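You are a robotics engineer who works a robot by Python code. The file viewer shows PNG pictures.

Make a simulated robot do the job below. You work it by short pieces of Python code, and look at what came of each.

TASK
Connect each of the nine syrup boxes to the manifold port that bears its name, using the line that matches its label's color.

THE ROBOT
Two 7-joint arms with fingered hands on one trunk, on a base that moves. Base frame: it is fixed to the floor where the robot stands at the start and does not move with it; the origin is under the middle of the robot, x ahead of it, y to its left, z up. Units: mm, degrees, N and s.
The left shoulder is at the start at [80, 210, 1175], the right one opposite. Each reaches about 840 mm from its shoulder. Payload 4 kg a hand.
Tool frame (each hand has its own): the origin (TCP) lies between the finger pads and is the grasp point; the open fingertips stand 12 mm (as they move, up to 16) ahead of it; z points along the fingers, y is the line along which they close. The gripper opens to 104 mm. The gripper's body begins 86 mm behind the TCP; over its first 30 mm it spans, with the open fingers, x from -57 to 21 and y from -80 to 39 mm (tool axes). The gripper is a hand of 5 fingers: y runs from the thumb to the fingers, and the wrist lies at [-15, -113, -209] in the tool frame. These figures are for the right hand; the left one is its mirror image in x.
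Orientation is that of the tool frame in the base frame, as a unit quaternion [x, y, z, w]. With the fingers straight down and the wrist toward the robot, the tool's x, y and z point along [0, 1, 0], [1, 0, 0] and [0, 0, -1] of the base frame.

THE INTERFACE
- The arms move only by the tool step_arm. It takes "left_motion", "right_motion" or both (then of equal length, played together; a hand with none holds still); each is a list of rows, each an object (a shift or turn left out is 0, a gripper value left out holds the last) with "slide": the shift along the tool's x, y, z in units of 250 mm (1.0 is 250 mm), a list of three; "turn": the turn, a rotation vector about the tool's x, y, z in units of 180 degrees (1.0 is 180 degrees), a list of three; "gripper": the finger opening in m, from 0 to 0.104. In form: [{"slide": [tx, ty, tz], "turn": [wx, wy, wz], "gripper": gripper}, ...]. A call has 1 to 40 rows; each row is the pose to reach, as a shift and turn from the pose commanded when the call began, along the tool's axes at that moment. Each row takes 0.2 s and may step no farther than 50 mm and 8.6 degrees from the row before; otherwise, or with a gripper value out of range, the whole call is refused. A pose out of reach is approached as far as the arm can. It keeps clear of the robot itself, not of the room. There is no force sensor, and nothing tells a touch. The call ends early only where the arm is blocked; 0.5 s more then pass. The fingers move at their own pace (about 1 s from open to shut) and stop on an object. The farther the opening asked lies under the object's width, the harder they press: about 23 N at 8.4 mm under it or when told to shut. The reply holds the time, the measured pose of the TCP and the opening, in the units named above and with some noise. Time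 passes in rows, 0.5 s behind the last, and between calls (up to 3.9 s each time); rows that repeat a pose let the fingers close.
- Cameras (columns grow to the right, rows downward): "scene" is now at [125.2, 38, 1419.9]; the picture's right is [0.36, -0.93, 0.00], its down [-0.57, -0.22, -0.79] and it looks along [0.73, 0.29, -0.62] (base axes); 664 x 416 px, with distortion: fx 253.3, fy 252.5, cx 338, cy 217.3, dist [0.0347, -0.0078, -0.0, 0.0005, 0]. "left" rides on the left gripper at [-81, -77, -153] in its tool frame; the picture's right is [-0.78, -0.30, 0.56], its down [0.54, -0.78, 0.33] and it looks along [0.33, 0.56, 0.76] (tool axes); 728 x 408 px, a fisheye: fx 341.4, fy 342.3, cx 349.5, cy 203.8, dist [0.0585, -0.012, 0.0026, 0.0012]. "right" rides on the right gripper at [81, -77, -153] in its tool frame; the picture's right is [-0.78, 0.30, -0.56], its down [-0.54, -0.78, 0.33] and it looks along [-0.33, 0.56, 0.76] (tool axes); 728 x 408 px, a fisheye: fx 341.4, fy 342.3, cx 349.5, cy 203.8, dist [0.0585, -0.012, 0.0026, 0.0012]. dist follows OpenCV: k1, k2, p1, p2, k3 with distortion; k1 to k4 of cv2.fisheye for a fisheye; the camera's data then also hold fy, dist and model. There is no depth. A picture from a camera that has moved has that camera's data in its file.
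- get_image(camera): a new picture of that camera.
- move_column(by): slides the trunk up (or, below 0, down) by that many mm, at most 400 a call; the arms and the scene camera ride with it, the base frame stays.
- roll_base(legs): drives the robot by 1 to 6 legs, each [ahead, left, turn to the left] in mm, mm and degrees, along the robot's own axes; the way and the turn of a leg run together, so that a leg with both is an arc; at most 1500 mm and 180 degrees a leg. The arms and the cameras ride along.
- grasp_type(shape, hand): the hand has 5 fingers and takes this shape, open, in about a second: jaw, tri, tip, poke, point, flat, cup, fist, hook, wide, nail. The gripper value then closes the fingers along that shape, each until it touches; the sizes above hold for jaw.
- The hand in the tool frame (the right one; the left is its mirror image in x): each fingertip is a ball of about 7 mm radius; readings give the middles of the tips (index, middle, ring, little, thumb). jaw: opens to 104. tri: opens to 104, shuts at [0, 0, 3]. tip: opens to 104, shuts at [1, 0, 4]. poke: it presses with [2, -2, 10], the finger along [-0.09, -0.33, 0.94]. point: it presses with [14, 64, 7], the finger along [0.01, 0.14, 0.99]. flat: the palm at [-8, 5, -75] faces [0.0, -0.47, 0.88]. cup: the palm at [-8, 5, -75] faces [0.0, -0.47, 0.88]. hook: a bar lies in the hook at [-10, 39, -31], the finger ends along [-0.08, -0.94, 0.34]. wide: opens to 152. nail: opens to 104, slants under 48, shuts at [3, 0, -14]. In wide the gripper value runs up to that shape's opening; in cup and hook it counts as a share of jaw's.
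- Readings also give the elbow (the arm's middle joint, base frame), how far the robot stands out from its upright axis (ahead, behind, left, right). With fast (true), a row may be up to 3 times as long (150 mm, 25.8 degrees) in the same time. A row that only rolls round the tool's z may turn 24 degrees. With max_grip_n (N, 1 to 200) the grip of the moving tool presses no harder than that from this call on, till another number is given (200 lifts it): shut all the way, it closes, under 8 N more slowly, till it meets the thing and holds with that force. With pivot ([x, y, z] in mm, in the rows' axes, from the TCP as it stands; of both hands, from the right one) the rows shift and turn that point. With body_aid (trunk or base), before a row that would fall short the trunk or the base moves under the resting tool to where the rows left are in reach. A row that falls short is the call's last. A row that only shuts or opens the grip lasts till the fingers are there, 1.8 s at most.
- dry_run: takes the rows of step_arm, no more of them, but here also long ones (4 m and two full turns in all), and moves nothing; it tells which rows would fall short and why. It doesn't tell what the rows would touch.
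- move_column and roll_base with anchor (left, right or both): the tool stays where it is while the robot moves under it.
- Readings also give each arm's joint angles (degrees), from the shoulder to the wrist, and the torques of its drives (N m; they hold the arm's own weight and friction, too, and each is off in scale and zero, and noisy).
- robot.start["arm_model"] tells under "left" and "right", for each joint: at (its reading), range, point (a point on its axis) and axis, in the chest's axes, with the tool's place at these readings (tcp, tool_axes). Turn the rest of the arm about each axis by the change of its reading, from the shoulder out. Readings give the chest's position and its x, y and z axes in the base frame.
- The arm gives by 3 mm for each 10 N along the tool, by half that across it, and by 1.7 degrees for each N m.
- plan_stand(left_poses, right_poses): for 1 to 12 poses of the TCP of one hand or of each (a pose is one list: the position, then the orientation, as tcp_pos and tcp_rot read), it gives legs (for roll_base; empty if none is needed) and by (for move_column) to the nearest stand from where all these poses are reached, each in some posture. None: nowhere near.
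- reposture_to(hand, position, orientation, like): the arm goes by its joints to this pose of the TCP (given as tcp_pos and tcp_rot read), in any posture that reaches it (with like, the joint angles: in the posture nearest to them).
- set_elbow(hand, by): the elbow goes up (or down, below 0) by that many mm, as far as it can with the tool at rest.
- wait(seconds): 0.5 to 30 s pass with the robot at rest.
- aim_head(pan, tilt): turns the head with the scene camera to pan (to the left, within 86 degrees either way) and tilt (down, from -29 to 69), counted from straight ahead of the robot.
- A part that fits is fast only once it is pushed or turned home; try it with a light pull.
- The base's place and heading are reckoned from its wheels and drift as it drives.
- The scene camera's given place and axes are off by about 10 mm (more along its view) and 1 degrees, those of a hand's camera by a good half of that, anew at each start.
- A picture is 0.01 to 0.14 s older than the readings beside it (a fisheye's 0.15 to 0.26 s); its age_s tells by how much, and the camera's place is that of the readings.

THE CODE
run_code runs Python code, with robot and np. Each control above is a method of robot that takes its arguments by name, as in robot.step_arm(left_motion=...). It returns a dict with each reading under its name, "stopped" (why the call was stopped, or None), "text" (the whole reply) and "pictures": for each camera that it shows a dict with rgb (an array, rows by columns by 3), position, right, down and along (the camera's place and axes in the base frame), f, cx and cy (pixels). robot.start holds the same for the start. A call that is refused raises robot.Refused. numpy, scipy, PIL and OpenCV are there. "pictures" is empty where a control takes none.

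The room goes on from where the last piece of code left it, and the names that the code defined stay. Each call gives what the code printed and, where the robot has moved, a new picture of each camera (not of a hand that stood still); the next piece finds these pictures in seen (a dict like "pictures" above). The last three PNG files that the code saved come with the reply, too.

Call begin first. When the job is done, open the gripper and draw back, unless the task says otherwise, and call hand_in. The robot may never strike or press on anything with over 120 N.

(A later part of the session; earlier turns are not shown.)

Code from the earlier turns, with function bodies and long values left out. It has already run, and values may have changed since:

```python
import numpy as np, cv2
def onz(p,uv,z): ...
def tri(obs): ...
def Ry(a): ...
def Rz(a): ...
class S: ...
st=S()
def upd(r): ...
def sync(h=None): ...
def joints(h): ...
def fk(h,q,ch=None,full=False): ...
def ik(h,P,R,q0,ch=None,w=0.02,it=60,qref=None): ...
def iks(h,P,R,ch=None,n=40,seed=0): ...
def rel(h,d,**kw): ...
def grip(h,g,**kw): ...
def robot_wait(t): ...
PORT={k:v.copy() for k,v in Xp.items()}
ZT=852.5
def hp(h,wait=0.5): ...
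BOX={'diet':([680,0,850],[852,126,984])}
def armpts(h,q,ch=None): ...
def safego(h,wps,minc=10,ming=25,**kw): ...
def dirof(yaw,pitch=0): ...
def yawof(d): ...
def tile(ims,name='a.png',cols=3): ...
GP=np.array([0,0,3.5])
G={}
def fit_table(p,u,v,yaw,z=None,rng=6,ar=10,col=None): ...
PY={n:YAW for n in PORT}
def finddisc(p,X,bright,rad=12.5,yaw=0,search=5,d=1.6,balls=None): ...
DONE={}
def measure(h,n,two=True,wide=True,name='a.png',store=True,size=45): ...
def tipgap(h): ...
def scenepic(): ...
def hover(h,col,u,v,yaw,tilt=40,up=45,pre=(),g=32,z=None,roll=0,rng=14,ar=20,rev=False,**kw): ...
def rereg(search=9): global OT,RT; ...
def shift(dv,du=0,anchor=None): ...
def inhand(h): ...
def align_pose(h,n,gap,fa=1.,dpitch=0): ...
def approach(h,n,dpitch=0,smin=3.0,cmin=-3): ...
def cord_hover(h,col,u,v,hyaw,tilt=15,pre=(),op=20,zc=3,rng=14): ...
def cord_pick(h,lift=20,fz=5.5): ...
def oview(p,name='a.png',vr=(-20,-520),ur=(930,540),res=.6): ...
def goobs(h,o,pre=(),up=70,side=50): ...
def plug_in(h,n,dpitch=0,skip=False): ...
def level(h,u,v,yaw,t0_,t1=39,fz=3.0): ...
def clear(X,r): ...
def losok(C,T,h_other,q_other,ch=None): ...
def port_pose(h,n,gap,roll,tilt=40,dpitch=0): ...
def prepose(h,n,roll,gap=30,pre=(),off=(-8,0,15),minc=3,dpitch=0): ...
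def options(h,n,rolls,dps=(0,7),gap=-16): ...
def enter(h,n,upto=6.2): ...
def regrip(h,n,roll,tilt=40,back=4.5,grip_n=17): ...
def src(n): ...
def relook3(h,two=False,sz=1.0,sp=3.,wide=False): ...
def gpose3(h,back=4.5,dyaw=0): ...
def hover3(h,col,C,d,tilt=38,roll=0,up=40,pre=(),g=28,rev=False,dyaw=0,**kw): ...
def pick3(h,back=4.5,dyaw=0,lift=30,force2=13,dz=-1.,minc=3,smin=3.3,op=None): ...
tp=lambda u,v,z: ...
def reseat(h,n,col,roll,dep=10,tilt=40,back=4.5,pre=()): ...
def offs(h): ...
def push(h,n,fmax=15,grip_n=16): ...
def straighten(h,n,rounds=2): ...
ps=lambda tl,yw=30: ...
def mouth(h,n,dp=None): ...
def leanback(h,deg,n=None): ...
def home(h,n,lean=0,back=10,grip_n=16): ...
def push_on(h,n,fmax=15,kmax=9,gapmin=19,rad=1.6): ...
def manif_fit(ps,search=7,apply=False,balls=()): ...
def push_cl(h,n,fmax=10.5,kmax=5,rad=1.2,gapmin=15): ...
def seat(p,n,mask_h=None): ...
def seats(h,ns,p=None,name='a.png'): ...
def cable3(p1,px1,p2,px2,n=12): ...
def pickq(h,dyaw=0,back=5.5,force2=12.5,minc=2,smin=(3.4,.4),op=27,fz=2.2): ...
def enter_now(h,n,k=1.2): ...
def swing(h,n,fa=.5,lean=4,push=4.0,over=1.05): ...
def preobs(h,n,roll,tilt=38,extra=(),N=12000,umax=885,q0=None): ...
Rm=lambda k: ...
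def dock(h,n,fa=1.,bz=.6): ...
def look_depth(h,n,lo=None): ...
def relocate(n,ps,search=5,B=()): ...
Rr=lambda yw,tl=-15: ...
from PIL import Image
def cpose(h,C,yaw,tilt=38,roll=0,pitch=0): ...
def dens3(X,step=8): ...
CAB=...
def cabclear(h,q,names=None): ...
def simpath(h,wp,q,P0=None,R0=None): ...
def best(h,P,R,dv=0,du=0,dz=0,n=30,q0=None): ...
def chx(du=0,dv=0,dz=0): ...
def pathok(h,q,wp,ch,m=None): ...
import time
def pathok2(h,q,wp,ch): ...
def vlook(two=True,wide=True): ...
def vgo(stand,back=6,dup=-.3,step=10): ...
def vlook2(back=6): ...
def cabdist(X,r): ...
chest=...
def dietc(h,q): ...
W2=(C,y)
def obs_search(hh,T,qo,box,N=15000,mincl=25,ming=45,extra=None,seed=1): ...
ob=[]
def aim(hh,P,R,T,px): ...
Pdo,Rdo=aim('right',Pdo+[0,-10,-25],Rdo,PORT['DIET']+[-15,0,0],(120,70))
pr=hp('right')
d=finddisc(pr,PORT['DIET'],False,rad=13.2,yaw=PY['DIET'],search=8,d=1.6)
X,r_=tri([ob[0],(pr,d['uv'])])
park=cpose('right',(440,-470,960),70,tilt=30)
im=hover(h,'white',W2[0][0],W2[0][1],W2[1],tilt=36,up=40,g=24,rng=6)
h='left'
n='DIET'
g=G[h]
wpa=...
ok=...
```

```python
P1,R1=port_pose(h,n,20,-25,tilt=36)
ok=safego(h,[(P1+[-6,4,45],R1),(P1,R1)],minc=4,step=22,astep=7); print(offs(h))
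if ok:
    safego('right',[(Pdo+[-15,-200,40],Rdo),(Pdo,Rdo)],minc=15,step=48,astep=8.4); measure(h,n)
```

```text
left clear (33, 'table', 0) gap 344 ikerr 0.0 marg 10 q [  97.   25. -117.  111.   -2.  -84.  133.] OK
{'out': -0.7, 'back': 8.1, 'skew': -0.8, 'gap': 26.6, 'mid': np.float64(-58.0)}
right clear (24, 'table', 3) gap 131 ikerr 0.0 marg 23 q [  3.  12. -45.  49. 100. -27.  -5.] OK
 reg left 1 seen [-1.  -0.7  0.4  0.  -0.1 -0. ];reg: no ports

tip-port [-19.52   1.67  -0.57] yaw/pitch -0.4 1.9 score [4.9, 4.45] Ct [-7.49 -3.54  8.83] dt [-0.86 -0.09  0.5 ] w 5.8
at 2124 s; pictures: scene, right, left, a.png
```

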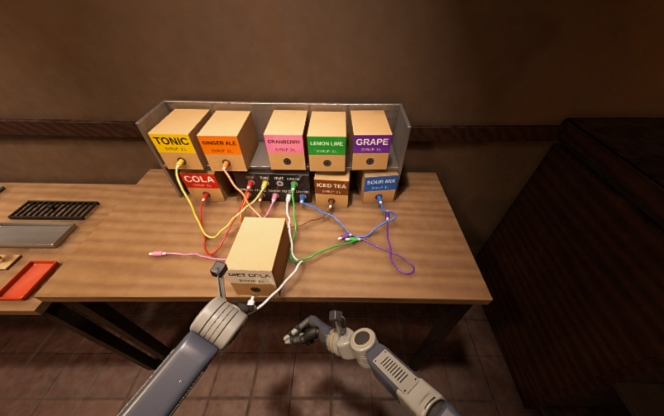

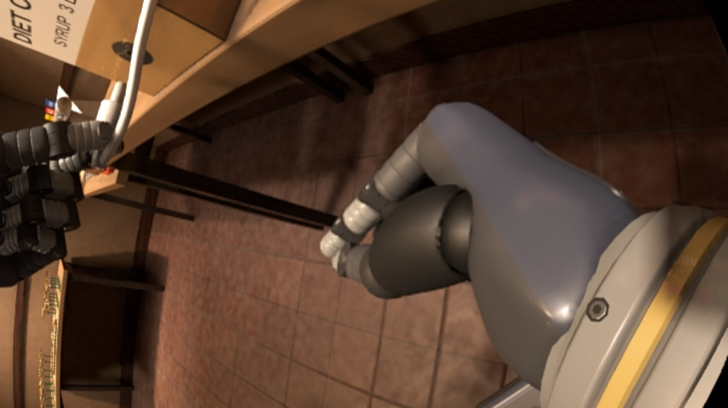

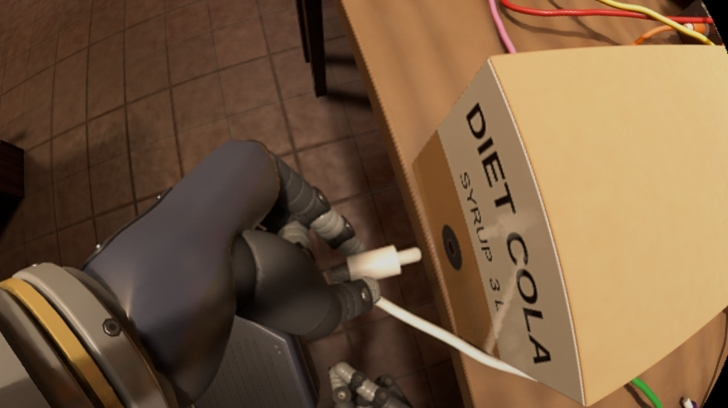

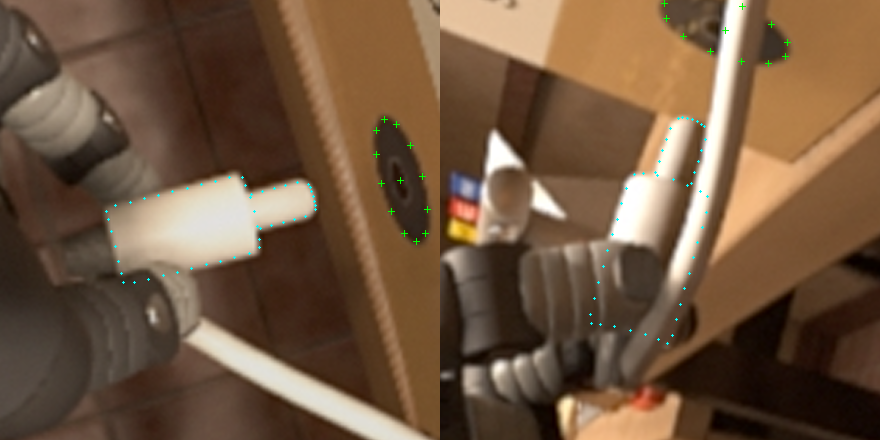

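```python
P,R=aim('right',Pdo+[-25,-5,55],Rdo,PORT['DIET']+[-15,0,0],(120,70))
safego('right',[(P,R)],minc=12,step=45); measure(h,n)
if all('DIET' in p_.get('saw',[]) for p_ in g['ps']) and min(g['s2'])>3.7:
    ok=dock(h,n); print(ok)
    if ok: print(home(h,n,grip_n=13))
```

```text
right clear (31, 'table', 3) gap 132 ikerr 0.1 marg 58 q [ 15.  -4. -43.  77.  41. -39.  40.] OK
 reg left 1 seen [-1.1 -0.8  0.4  0.  -0.1 -0. ]; reg right 1 seen [ 0.6  0.2  0.5 -0.   0.   0. ];
tip-port [-19.62   1.75  -0.58] yaw/pitch -0.4 2.4 score [5.07, 4.08] Ct [-7.34 -3.42  9.  ] dt [-0.86 -0.1   0.49] w 5.8
turn share 1.0 final clearance (18.815464142394603, 'diet', 0) 141
 reg left 2 seen [ 0.   0.4  0.3 -0.  -0.  -0. ]; reg right 1 seen [ 0.5  0.2  0.5 -0.   0.   0. ];
tip-port [-5.32 -2.82  1.7 ] yaw/pitch -1.1 0.6 score [4.52, 4.27] Ct [-7.08 -3.08  9.83] dt [-0.86 -0.12  0.49] w 5.8
 reg left 2 seen [ 0.6 -0.2 -0.2  0.   0.  -0.1]; reg right 1 seen [ 0.6  0.2  0.5 -0.   0.   0. ];
tip-port [-2.95 -0.07  0.85] yaw/pitch -0.7 2.7 score [4.58, 4.11] Ct [-6.92 -2.84 10.4 ] dt [-0.88 -0.13  0.46] w 5.8
enter [ 1.27 -0.34  0.77]
enter2 [ 4.5  -2.01  2.9 ]
 reg left 1 TARGET NOT SEEN [-0.  -0.5 -0.4  0.   0.  -0.1]; reg right 1 seen [ 0.6  0.2  0.6 -0.   0.   0. ];
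tip-port [4.56 0.22 1.68] yaw/pitch -6.6 5.5 score [3.77, 4.07] Ct [-7.2  -2.3   9.39] dt [-0.86 -0.24  0.44] w 2.5
swing clearance (29.66116597619225, 'diet', 0)
reg: no ports
swung [ 2.41 -3.26  3.21] (4.7, 15.3, 4.4)
{'out': 2.5, 'back': 6.7, 'skew': 6.1, 'gap': 25.1, 'mid': np.float64(-59.8)}
True
reg: no ports
[ 2.41 -2.76  4.21] (8.6, 15.9, 8.6)
clearance (16.211982868746304, 'diet', 0)
reg: no ports
0 [ 2.  -0.9  1. ] (7.3, 14.1, 10.2) 24.2 -2.9
reg: no ports
1 [ 7.4 -2.   1.2] (7.3, 11.1, 11.4) 24.2 -3.8
reg: no ports
2 [ 9.4 -2.5  2.4] (8.1, 11.1, 13.0) 24.2 -3.8
reg: no ports
3 [ 8.3 -1.6  1.4] (12.6, 31.1, 16.9) 24.2 -3.8
seat [ 6.19 -1.17  1.18]
reg: no ports
pull [-4.2  -0.1   2.01] depth (12.0, 22.6, 13.9)
reg: no ports
free depth (12.0, 30.8, 5.0)
True
at 2177 s; pictures: scene, right, left, a.png
```

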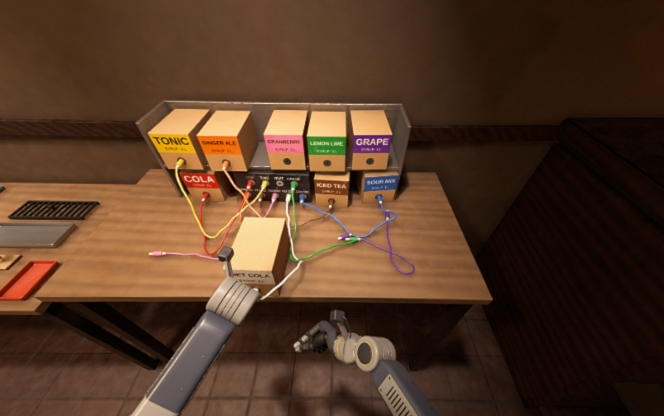

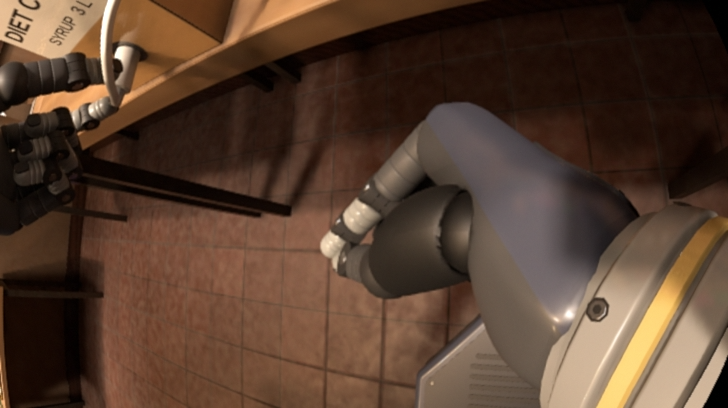

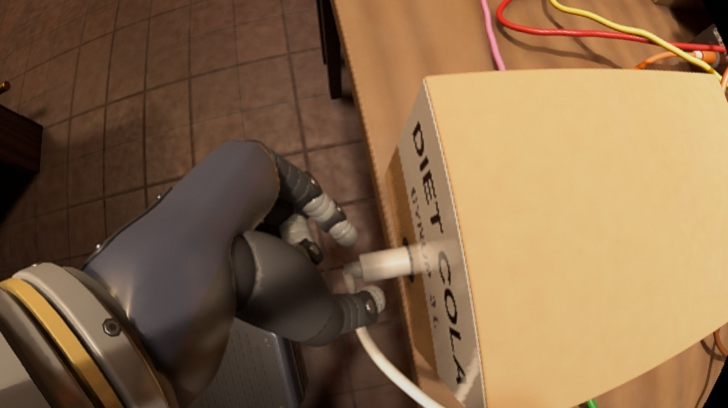

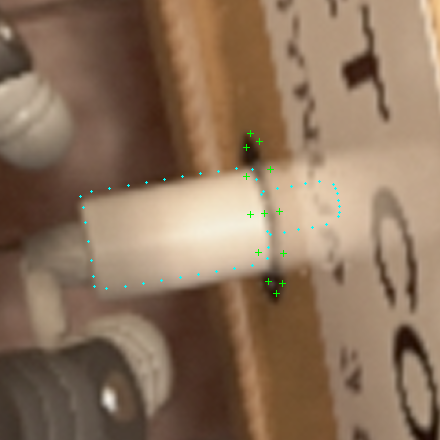

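```python
P,R=st.cmd[h]
safego(h,[(P+[-8,0,25],R),(P+[-40,10,35],Rz(-5)@Ry(-12)@Rz(5)@R)],minc=4,step=10,astep=5)
seats('left',['DIET']); pr=hp('right',0); seats('right',['DIET'],p=pr,name='b.png'); print(DONE)
```

```text
left clear (20, 'diet', 1) gap 143 ikerr 0.3 marg 1 q [ 106.   33. -131.  122.   -8.  -81.  148.] OK
DIET front (13.25, 43.6) rear (13.0, 3.8) True
DIET front (12.75, 30.6) rear (9.0, 2.7) True
{'COLA': 'red', 'mICED': 'brown', 'ICED': 'brown', 'SOUR': 'blue', 'mSOUR': 'blue', 'mDIET': 'white', 'mGINGER': 'orange', 'mCOLA': 'red', 'TONIC': 'yellow', 'mTONIC': 'yellow', 'mCRAN': 'pink', 'GINGER': 'orange', 'mLEMON': 'green', 'DIET': 'white'}
at 2184 s; pictures: scene, left, a.png, b.png
```

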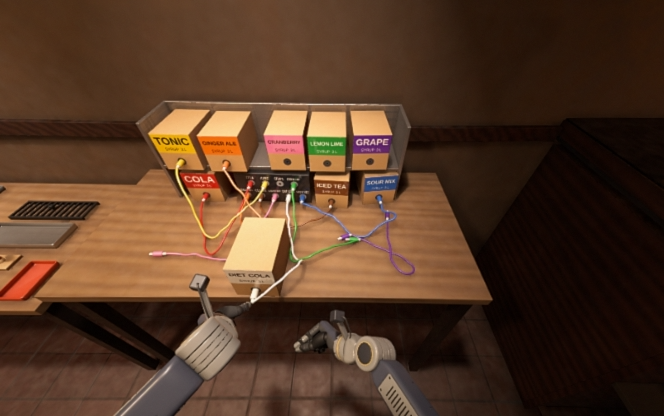

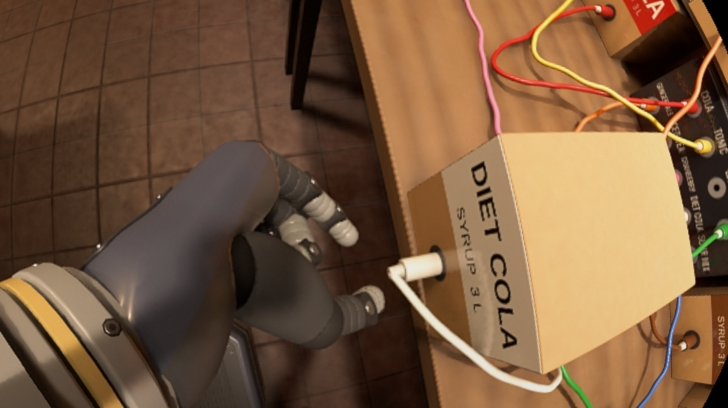

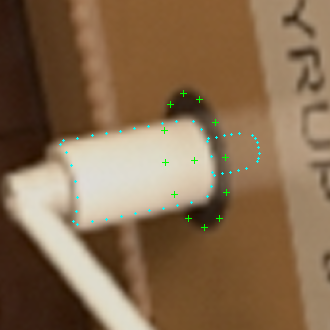

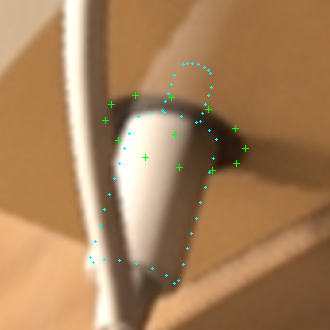

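```python
CAB['white']=dens3([(565,78,884),(526,81,884),(545,30,915),(580,-10,915),(640,-20,880),(700,-5,860)])
P,R=st.cmd['right']; safego('right',[(P+[-15,-200,40],R),cpose('right',(520,-330,1030),80,tilt=30)],minc=20,g=27)
safego('left',[cpose('left',(470,110,1060),-20,tilt=36,roll=-20),cpose('left',(560,140,1130),-50,tilt=32)],minc=20)
shift(50,du=165)
safego('right',[cpose('right',(740,-230,950),85,tilt=32)],minc=20)
pr=hp('right'); oview(pr,'a.png',vr=(20,-440),ur=(930,600),res=.4)
```

```text
right clear (46, 'table', 3) gap 174 ikerr 0.0 marg 24 q [ 30.   9. -15. 121.  30. -91.  15.] OK
left clear (60, 'diet', 0) gap 326 ikerr 0.0 marg 7 q [ 84.  69. -77. 124.  48. -75.  86.] OK
rereg [14, 14, 11] [-0.55 -1.1  -0.18] res 0.19
chest [ 258.36  -94.08 1294.6 ]
right clear (89, 'table', 0) gap 372 ikerr 0.0 marg 27 q [ 21.   7. -16. 104.  29. -72.  11.] OK
at 2196 s; pictures: scene, right, left, a.png
```

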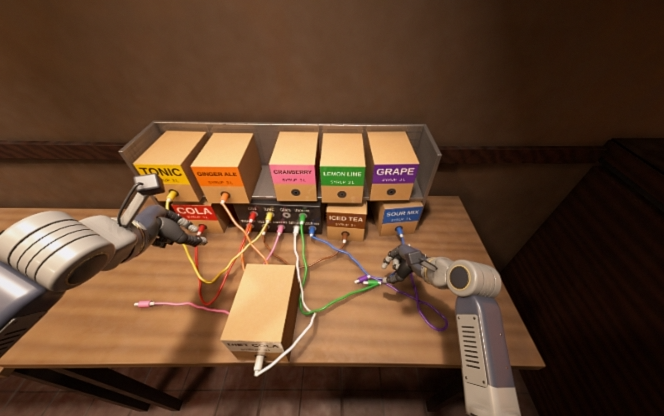

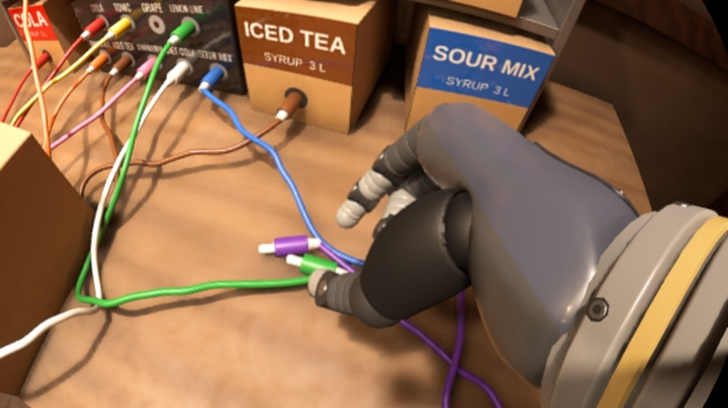

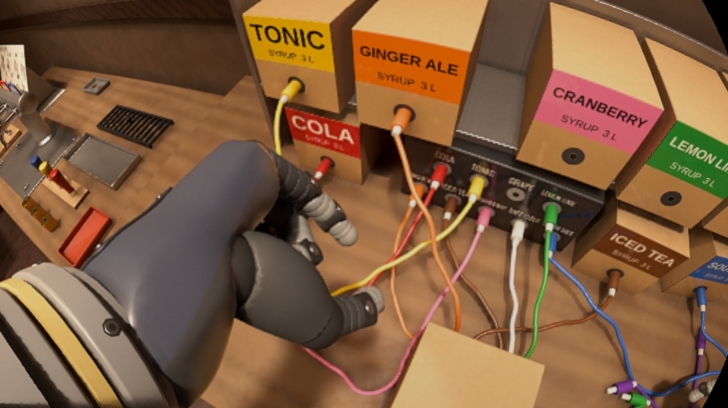

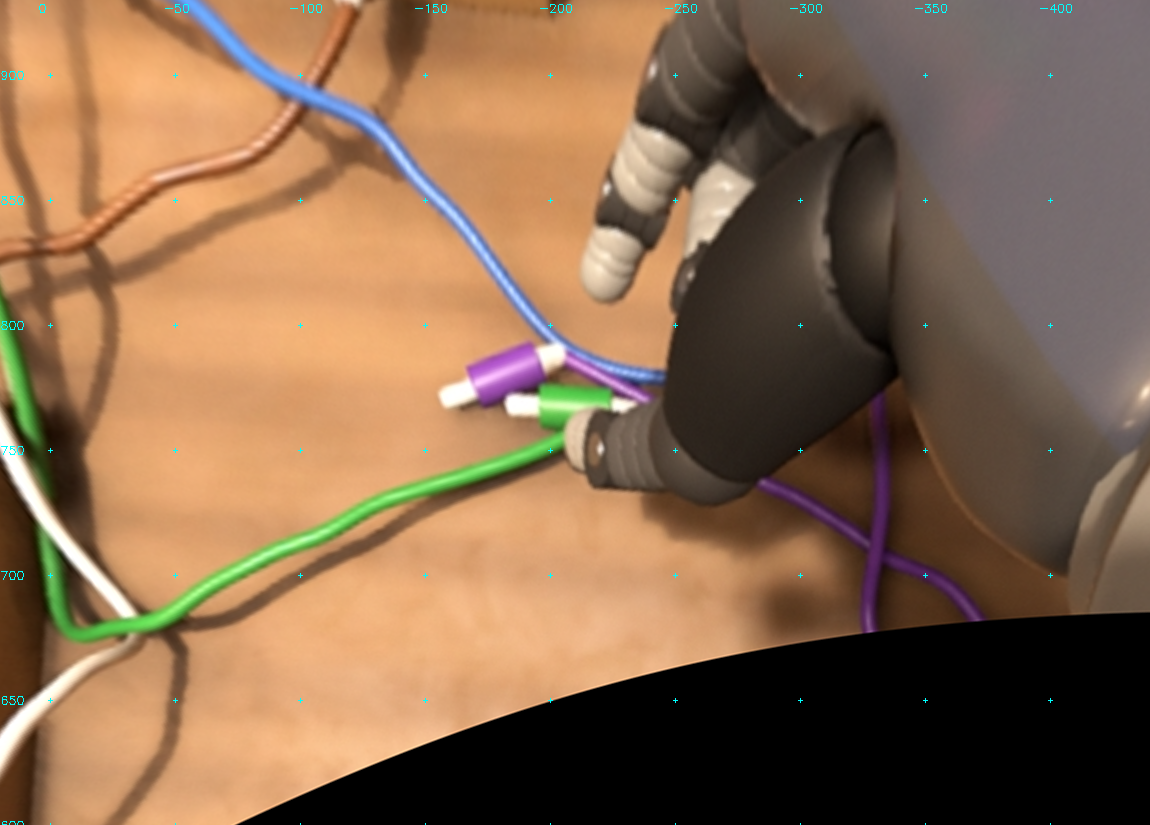

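```python
safego('right',[cpose('right',(730,-400,990),80,tilt=32)],minc=20)
pre=[cpose('left',(735,-40,1100),-65,tilt=22),cpose('left',(742,-170,980),-75,tilt=15)]
cord_hover('left','green',741,-172,-75,tilt=15,pre=pre,op=16,rng=10,zc=6)
pr=hp('right',0); Image.fromarray(pr['rgb'][150:408,0:400]).resize((1400,903),Image.LANCZOS).save('r.png')
```

```text
right clear (95, 'table', 0) gap 392 ikerr 0.0 marg 25 q [ 37.  19.  -3. 100.  41. -90.  -4.] OK
left clear (19, 'table', 0) gap 128 ikerr 0.0 marg 21 q [   6.   60. -103.   82.   20.  -73.  117.] OK
cord at [ 741.48 -171.87  858.5 ] 0.53
at 2202 s; pictures: scene, right, left, a.png, r.png
```

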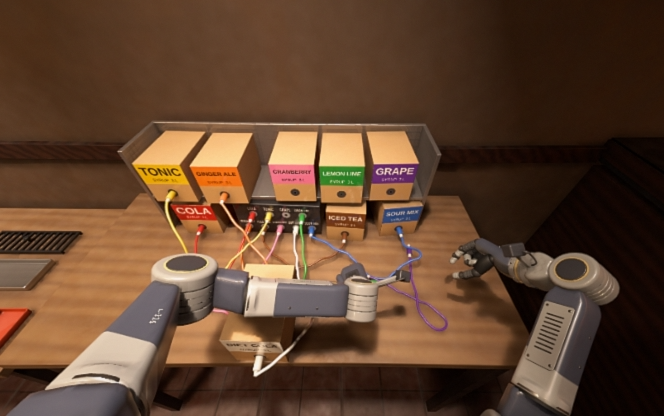

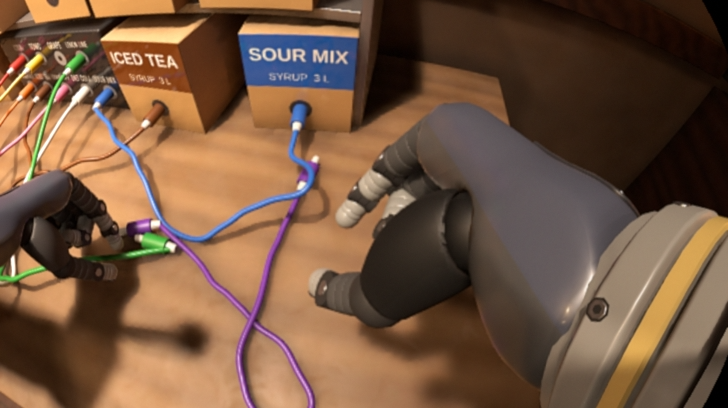

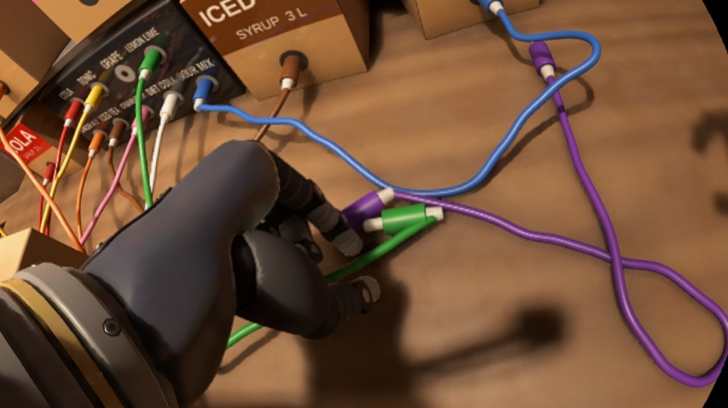

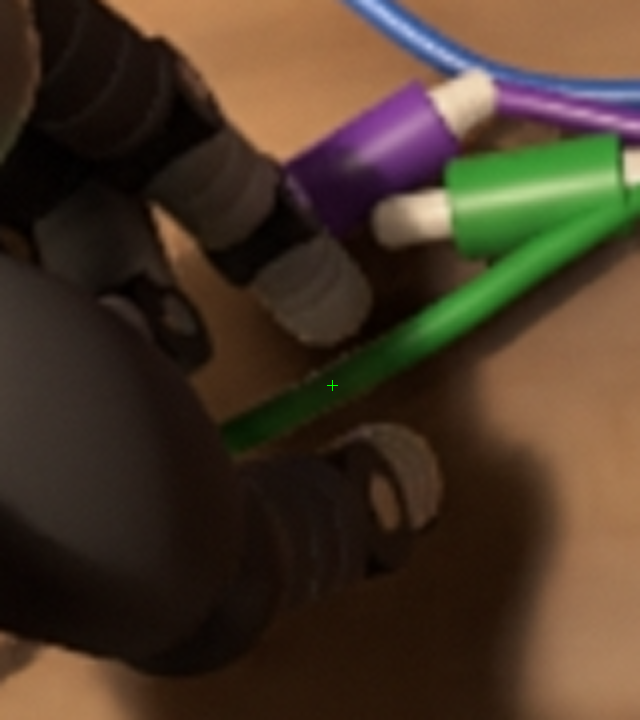

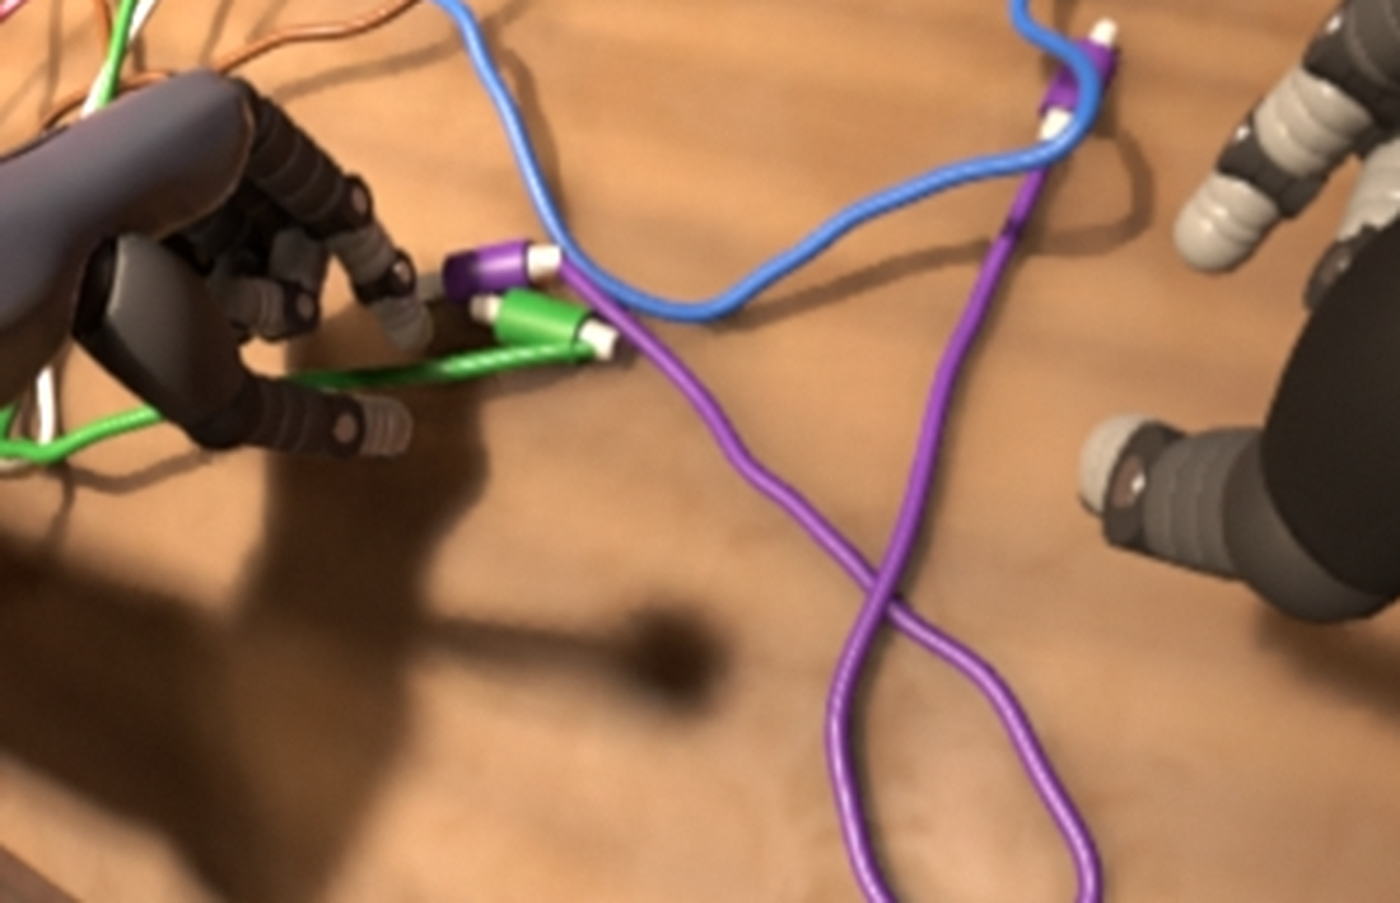

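```python
h='left'
cord_pick(h,lift=6)
def layarc(h,T,th,hy,L,tilt=15):
    wp=[]
    for ph in (88,72,55,38,20,4):
        tail=np.r_[T,ZT]+dirof(th)*55*(1-np.cos(np.radians(ph)))+[0,0,55*np.sin(np.radians(ph))+5]
        wp.append(cpose(h,tail-dirof(hy)*L+[0,0,3],hy,tilt=tilt))
    return wp
if tipgap(h)>14.5:
    arc=layarc(h,np.array([722,-236.]),-105,-85,62)
    safego(h,[cpose(h,(722,-170,885),-80,tilt=15),cpose(h,(705,-190,930),-85,tilt=15),(arc[0][0]+[0,0,12],arc[0][1])],minc=3,step=10,astep=4,); robot_wait(.6); print(round(tipgap(h),1))
    safego(h,arc,minc=-1,step=8)
pr=hp('right',0); Image.fromarray(pr['rgb'][150:408,0:400]).resize((1400,903),Image.LANCZOS).save('r.png')
```

```text
[ 1.02 -1.44 -4.9 ] [ 739.56 -170.2   863.1 ]
gap 16.5
gap 13.5
at 2207 s; pictures: scene, left, r.png
```

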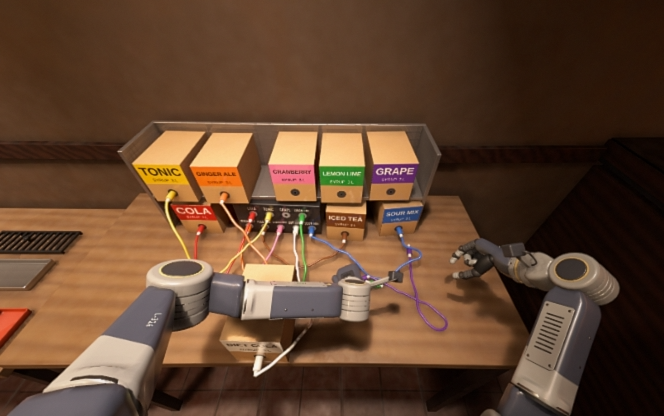

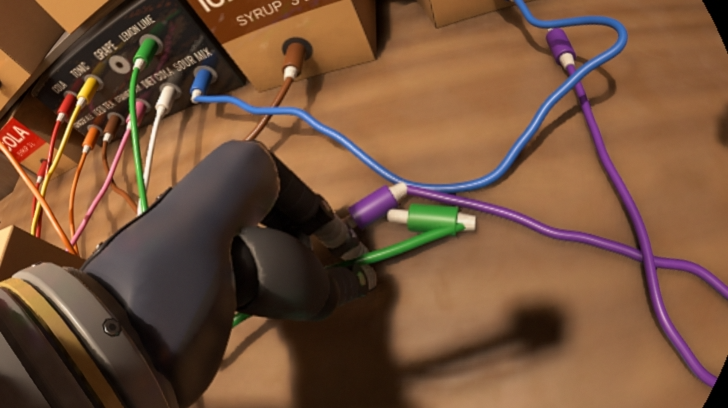

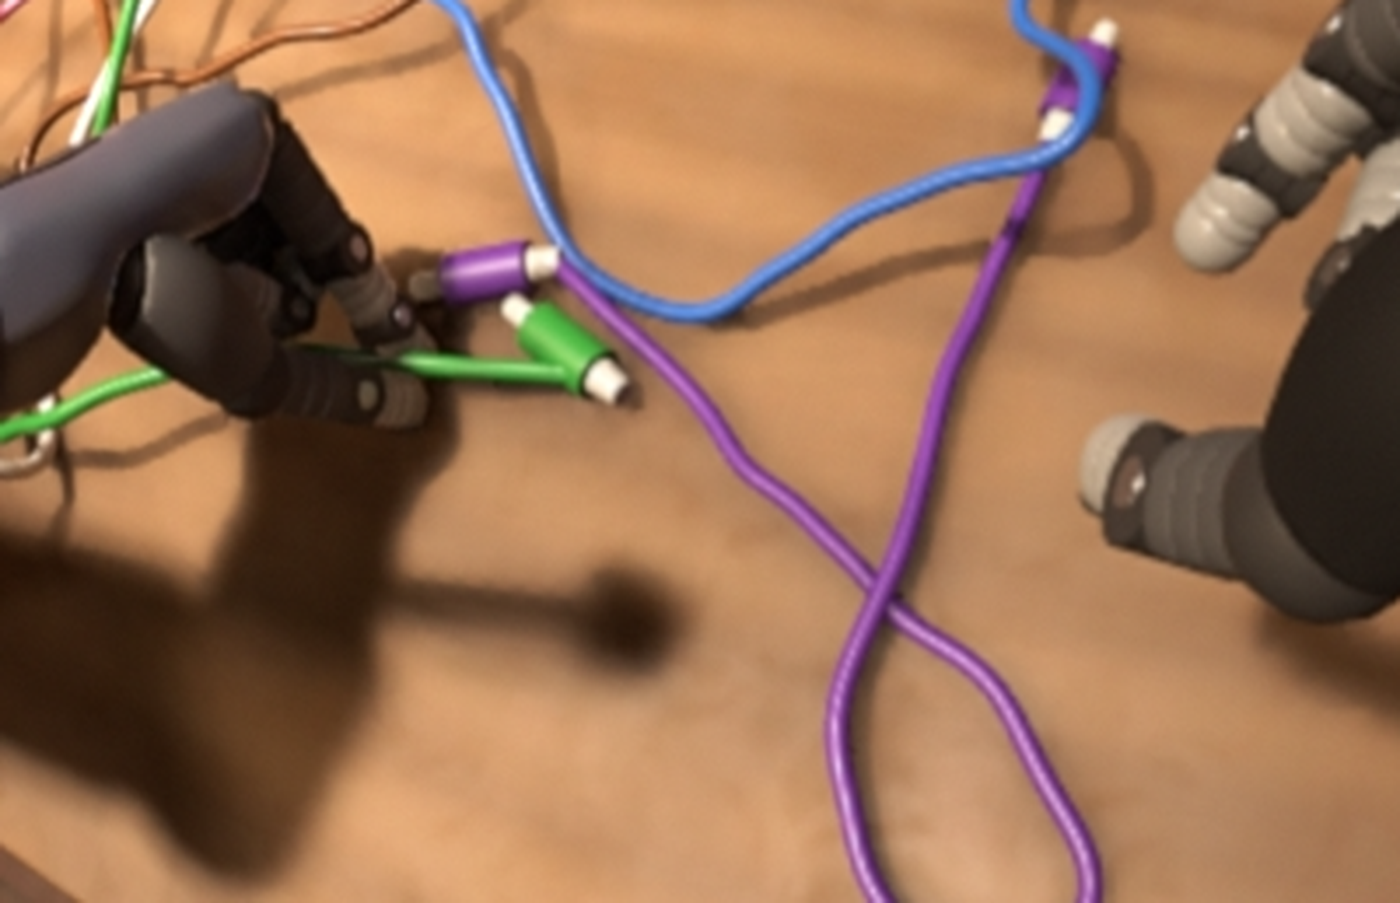

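```python
arc=layarc(h,np.array([722,-236.]),-105,-85,62)
safego(h,[cpose(h,(722,-170,885),-80,tilt=15),cpose(h,(705,-190,930),-85,tilt=15),(arc[0][0]+[0,0,14],arc[0][1])],minc=3,step=10,astep=4,); robot_wait(.6); print(round(tipgap(h),1))
pr=hp('right',0); Image.fromarray(pr['rgb'][150:408,0:400]).resize((1400,903),Image.LANCZOS).save('r.png')
```

```text
left clear (14, 'table', 0) gap 98 ikerr 0.0 marg 40 q [  1.  65. -99.  88.  25. -75. 111.] OK
14.0
at 2211 s; pictures: scene, left, r.png
```

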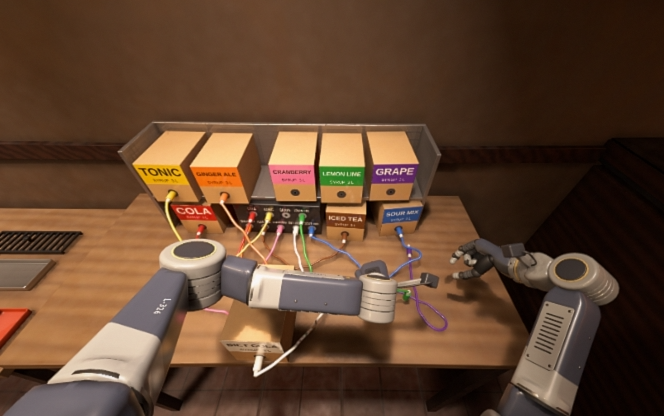

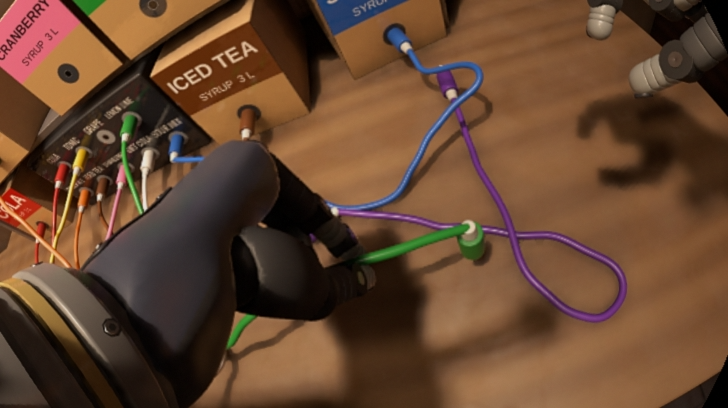

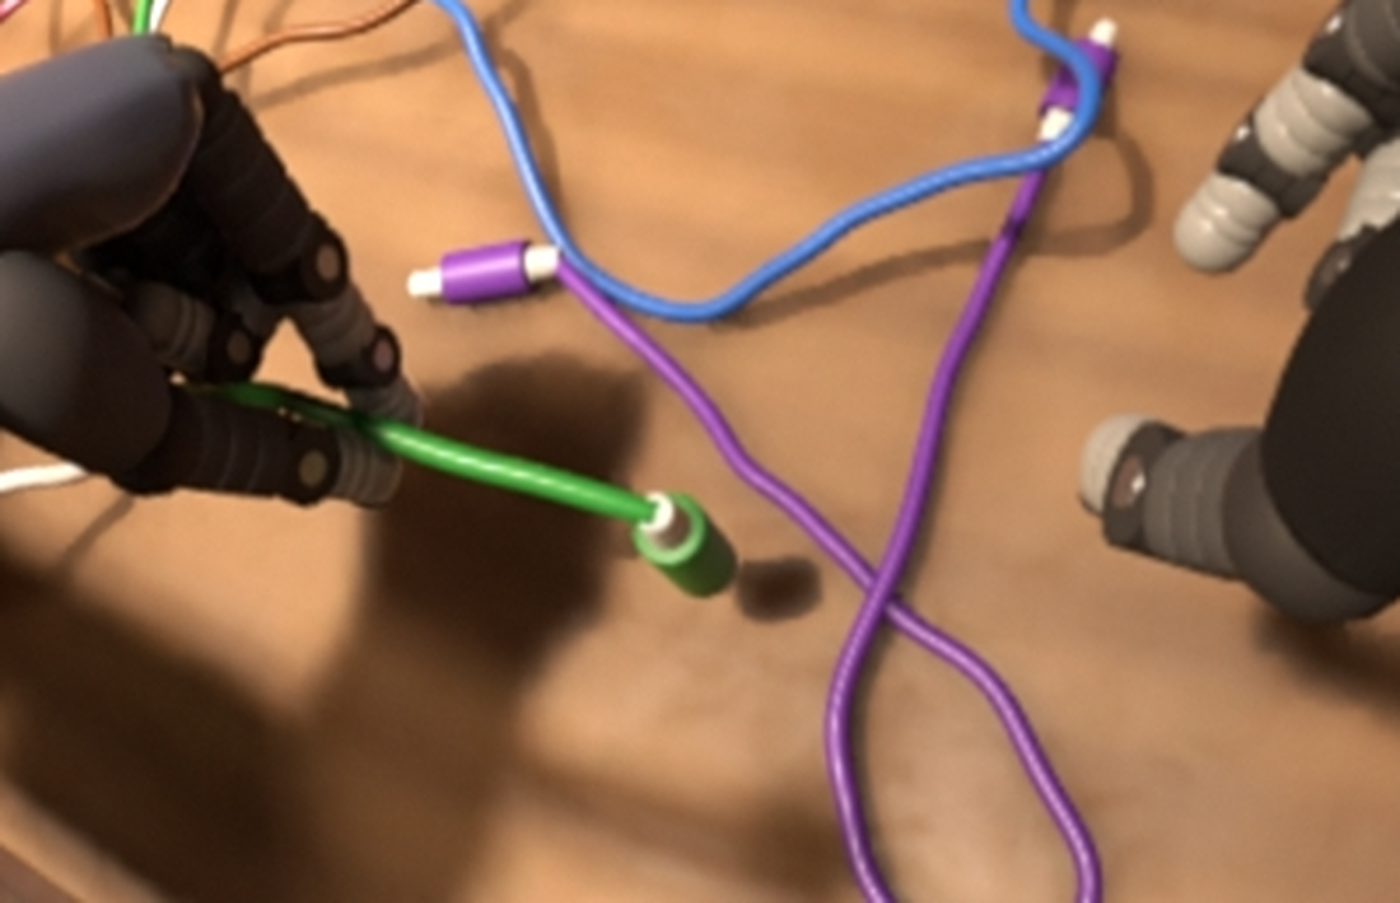

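```python
pl=hp(h,0); Tl,r_=tri([(pl,(470,229)),(pr,(660/3.5,150+510/3.5))]); P,R=st.cmd[h]; print(Tl,r_,P+R@GP)
dz=Tl[2]-(ZT+56); sh=np.array([706,-285,0])-Tl*[1,1,0]; print(dz,sh)
P0=P+sh+[0,0,-dz]; Pe=P+sh+[14,53,0]; Pe[2]=ZT+8.5-(R@GP)[2]
wp=[(P+sh,R),(P0,R)]+[(P0*[1,1,0]+(Pe-P0)*[1,1,0]*np.cos(np.radians(ph))+[0,0,Pe[2]+(P0[2]-Pe[2])*np.sin(np.radians(ph))],R) for ph in (72,55,38,20,0)]
if abs(dz)<40 and np.linalg.norm(sh)<30:
    safego(h,wp,minc=-1,step=8); p1=hp(h)
    grip(h,8); grip(h,18); rel(h,[0,0,45],step=10)
    Image.fromarray(p1['rgb']).save('l.png')
```

```text
[ 705.16 -293.35  915.4 ] [[-1.4, -2.1], [0.0, 2.0]] [ 702.86 -225.51  929.47]
6.902931259727438 [0.84 8.35 0.  ]
left clear (0, 'table', 0) gap 106 ikerr 0.2 marg 37 q [  14.   59. -110.   87.   16.  -64.  112.] OK
at 2220 s; pictures: scene, left, l.png
```

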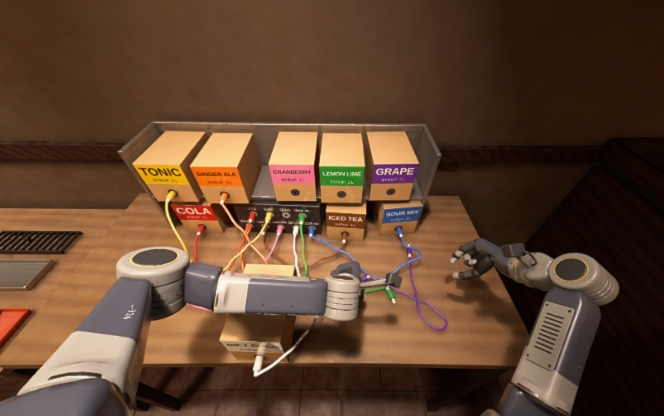

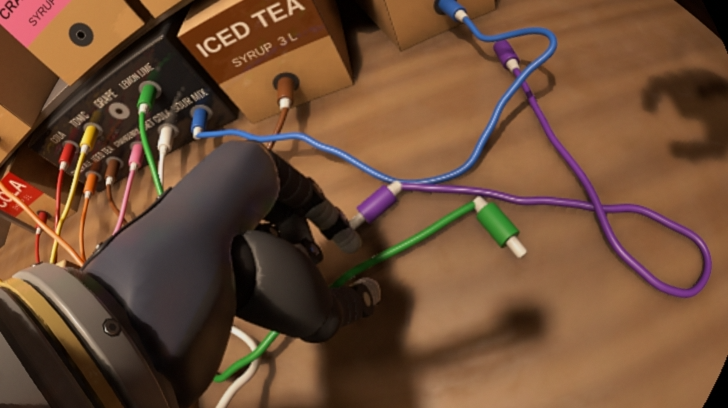

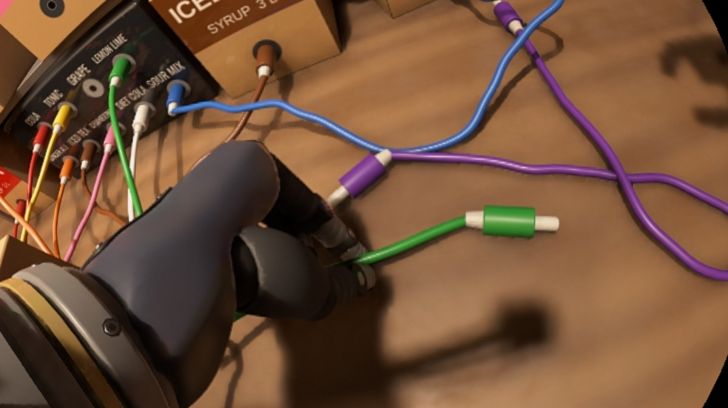

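```python
pl=hp(h,0); c0=onz(pl,(495,222),860.5); c1=onz(pl,(521,253),860.5)
C,y,s_=fit_table(pl,c0[0],c0[1],yawof(c1-c0),None,6,12,'green'); print(C,y,s_); G2=(C,y); n='LEMON'
wpg=[cpose(h,C+[0,0,40],y,tilt=36),cpose(h,(760,-215,960),-95,tilt=37,roll=-15),cpose(h,(830,-160,1020),-40,tilt=39,roll=-40),cpose(h,PORT[n]-dirof(PY[n])*45,PY[n],tilt=40,roll=-58),cpose(h,PORT[n]-dirof(PY[n])*20,PY[n],tilt=40,roll=-58)]
for du,dv in ((0,0),(0,-60),(0,-120)):
    ch=chx(du,dv); P,R=cpose(h,C,y,tilt=36); q,e=ik(h,P,R,joints(h),ch); print(du,dv,q.round(),round(e,1))
    q,we,wm,wc,wel=pathok2(h,q,wpg,ch); print('   ',q.round(),round(we,1),round(wm),round(wc[0]),wc[1:],round(wel))
print(PORT[n],PY[n])
```

```text
[ 727.58 -256.96  860.5 ] -166.04172266655308 (np.float64(4.9143641382834335), np.float32(1.3858591))
0 0 [ -25.   61. -146.    3.   20.   76.  121.] 73.5
    [  -3.  104. -146.   80.   40.   -4.  157.] 18.8 1 -2 ('table', 5) 362
0 -60 [ -11.   70. -146.   18.   16.   68.  113.] 0.2
    [   9.  110. -146.   88.   68.   -7.  152.] 10.4 1 20 ('table', 0) 407
0 -120 [  -2.   73. -146.   28.   13.   67.  108.] 0.3
    [  17.  112. -146.   91.   57.   -1.  158.] 32.8 1 20 ('table', 0) 433
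[ 959.79 -125.32 1039.79] -2.2
at 2220 s; pictures: none, as the robot has not moved
```

```python
t_=time.time()
for hh,yy,sgn in (('left',y+8,-1),('right',y+360-8,1)):
  for du,dv,dz in ((0,-100,0),(40,-60,-60),(40,40,-60)):
    ch=chx(du,dv,dz); P,R=cpose(hh,C,yy,tilt=32); seenq=[]
    wp=[cpose(hh,C+[0,0,40],yy,tilt=32),cpose(hh,(750,-215,960),sgn*100,tilt=36,roll=sgn*15),cpose(hh,(830,-160,1020),sgn*40,tilt=39,roll=sgn*40),cpose(hh,PORT[n]-dirof(PY[n])*20,PY[n],tilt=40,roll=sgn*58)]
    for mg,q,el in iks(hh,P,R,ch,n=16):
        if mg<6 or np.hypot(*(el-ch[0])[:2])<200 or clear(*[x[7:] for x in armpts(hh,q,ch)])[0]<10 or any(abs(q-s).max()<50 for s in seenq): continue
        seenq.append(q); qf,we,wm,wc,wel=pathok2(hh,q,wp,ch); print(hh,du,dv,dz,round(mg),q.round(),'->',qf.round(),round(we,1),round(wm),round(wc[0]))
print(time.time()-t_, joints('left').round())
```

```text
left 0 -100 0 29 [-17.  40.   9.  43.  42. -86. -50.] -> [-24.  49.  32.  71.  -9. -84. 114.] 0.0 20 8
left 0 -100 0 29 [ -15.   40.    5.   43. -135.   85.  131.] -> [ -17.   28.   11.   77. -146.   86.  171.] 13.6 1 20
left 0 -100 0 27 [   9.   71. -120.   43.  -21.   50.  123.] -> [  15.  109. -146.   90.   31.    0.  171.] 14.6 1 20
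left 0 -100 0 23 [-37.  53.  74.  43.  -9. -92. -69.] -> [-42.  81.  94.  71. -54. -64.  82.] 0.0 17 8
left 0 -100 0 7 [-38.  58.  88.  43. 157.  90. 106.] -> [-47.  98. 122.  90. 122.  58. 171.] 9.8 1 20
left 40 -60 -60 18 [   7.   84. -129.   62.  -10.   38.  128.] -> [   8.  123. -146.  101.   44.   -3.  170.] 12.8 1 20
left 40 -60 -60 16 [-53.  57.  82.  62. -13. -99. -65.] -> [-53.  89.  93.  82. -62. -67.  84.] 0.0 11 8
left 40 -60 -60 10 [-53.  64.  95.  62. 154.  97. 108.] -> [-61. 104. 115. 101. 120.  61. 171.] 8.4 1 20
left 40 40 -60 46 [ -4.  65. -88.  48. 116. -49. -25.] -> [  7.  69. -63.  73.  42. -79. 171.] 11.9 1 20
left 40 40 -60 34 [-55.  70. 101.  48. -34. -81. -64.] -> [-60.  93.  98.  73. -74. -57. 100.] 0.0 29 8
left 40 40 -60 11 [-56.  67.  93.  48. 153.  83. 119.] -> [-71. 101. 117.  90. 120.  52. 171.] 11.6 1 20
left 40 40 -60 7 [ -13.   86. -140.   48.   12.   39.  125.] -> [  -9.  110. -146.   82.   29.    5.  158.] 10.4 1 20
right 40 -60 -60 31 [  22.   73. -105.   47.  -47.   84.  110.] -> [  15.  123. -146.  102.   43.    4.  171.] 36.6 1 20
right 40 40 -60 21 [  32.   71. -101.   44.  -55.   94.  102.] -> [  57.   92. -114.   89.  -45.   42.  171.] 9.7 1 20
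11.467266321182251 [  14.   64. -106.   93.   22.  -69.  110.]
at 2220 s; pictures: none, as the robot has not moved
```

```python
safego('left',[cpose('left',(735,-170,1040),-90,tilt=25)],minc=20)
safego('right',[cpose('right',(720,-400,1060),70,tilt=32)],minc=20)
shift(-100)
CAB['blue']=dens3([(925,-33,884),(885,-100,875),(850,-150,868),(785,-205,857),(780,-260,860),(825,-340,880),(860,-385,885),(890,-340,885),(930,-340,884)])
CAB['loop2']=dens3([(915,-123,1040),(850,-105,1000),(780,-80,940),(700,-40,885)])
out=preobs('left',n,-58,tilt=40,q0=np.array([-5,55,-20,75,25,-84,125.]),N=15000)
P,R=cpose('left',G2[0]+[0,0,100],G2[1]+6,tilt=32); print(src('repost'))
q,e=ik('left',P,R,np.array([-5,50,-40,60,80,-70,-40.])); print(q.round(),e,dietc('left',q))
q2,e=ik('left',P-[0,0,100],R,q); print(q2.round(),e,dietc('left',q2),cabclear('left',q2))
```

```text
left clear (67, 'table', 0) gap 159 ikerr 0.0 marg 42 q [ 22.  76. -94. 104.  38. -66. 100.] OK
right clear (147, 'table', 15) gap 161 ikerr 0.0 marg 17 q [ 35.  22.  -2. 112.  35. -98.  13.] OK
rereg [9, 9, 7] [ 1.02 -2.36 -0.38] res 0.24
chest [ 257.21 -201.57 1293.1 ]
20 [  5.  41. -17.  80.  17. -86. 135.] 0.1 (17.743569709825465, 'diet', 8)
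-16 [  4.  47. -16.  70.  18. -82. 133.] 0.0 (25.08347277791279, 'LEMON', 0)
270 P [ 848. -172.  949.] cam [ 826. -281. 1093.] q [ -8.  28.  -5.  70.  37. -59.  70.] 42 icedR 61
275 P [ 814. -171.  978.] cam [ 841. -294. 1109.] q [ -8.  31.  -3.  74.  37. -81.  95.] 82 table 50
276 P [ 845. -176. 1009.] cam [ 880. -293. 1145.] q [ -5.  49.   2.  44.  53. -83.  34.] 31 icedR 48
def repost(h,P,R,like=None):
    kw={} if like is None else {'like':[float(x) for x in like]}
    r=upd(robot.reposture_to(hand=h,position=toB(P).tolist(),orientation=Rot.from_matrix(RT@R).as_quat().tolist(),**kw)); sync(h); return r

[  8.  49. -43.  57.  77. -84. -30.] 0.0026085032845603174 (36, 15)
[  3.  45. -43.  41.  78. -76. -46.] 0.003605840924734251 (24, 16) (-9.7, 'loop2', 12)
at 2225 s; pictures: scene, right, left
```

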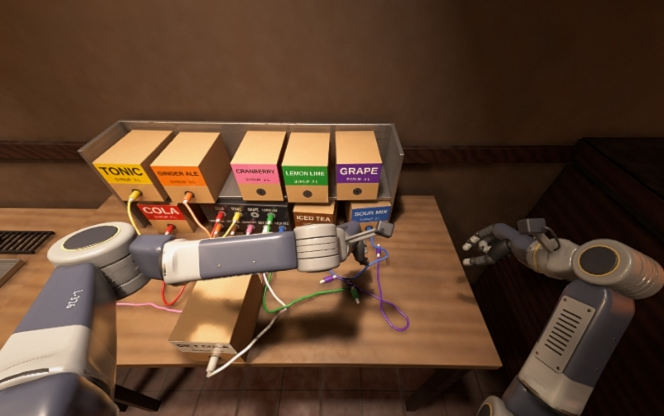

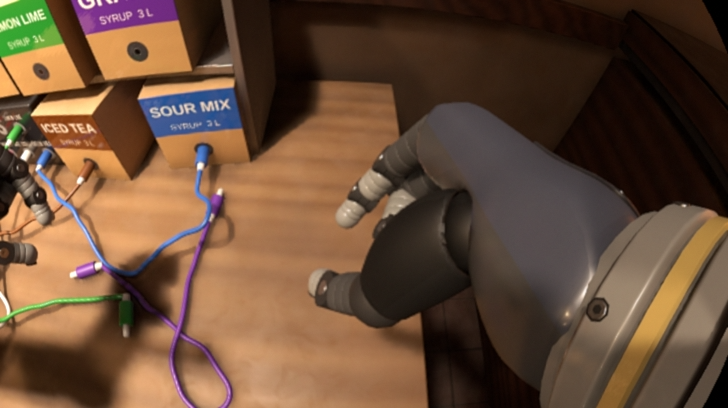

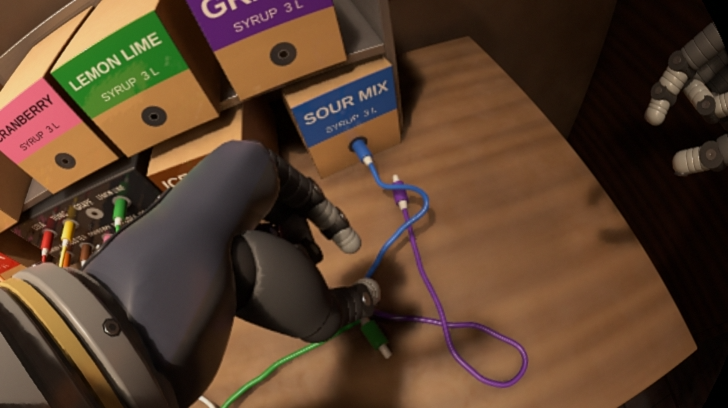

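```python
h='left'; print(st.r['left_elbow'], fk(h,q,None,True)[2][3])
r=upd(robot.set_elbow(hand='left',by=-130)); sync('left'); print(joints(h).round(),st.r['left_elbow'],dietc(h,joints(h)))
l2=CAB.pop('loop2')
im=hover(h,'green',G2[0][0],G2[0][1],G2[1]+6,tilt=34,up=40,g=27,pre=[(P,R)],rng=6,minc=8); tile([im]); print(joints(h).round(),dietc(h,joints(h)))
```

```text
[533.0, 312.3, 1220.0] [ 550.96   42.89 1084.54]
[ 18.  50. -71. 104.  23. -80.  77.] [491.6, 259.2, 1095.2] (47, 15)
left clear (40, 'table', 0) gap 176 ikerr 0.0 marg 40 q [ 14.  53. -67.  47.  98. -73. -40.] OK
plug [ 730.66 -257.07  860.5 ] -165.5 score [4.94 1.37] tool-cmd [2.56 1.9  1.29] [1.05 2.42 0.7 ]
[ 14.  52. -64.  48.  95. -74. -40.] (53, 17)
at 2231 s; pictures: scene, left, a.png
```

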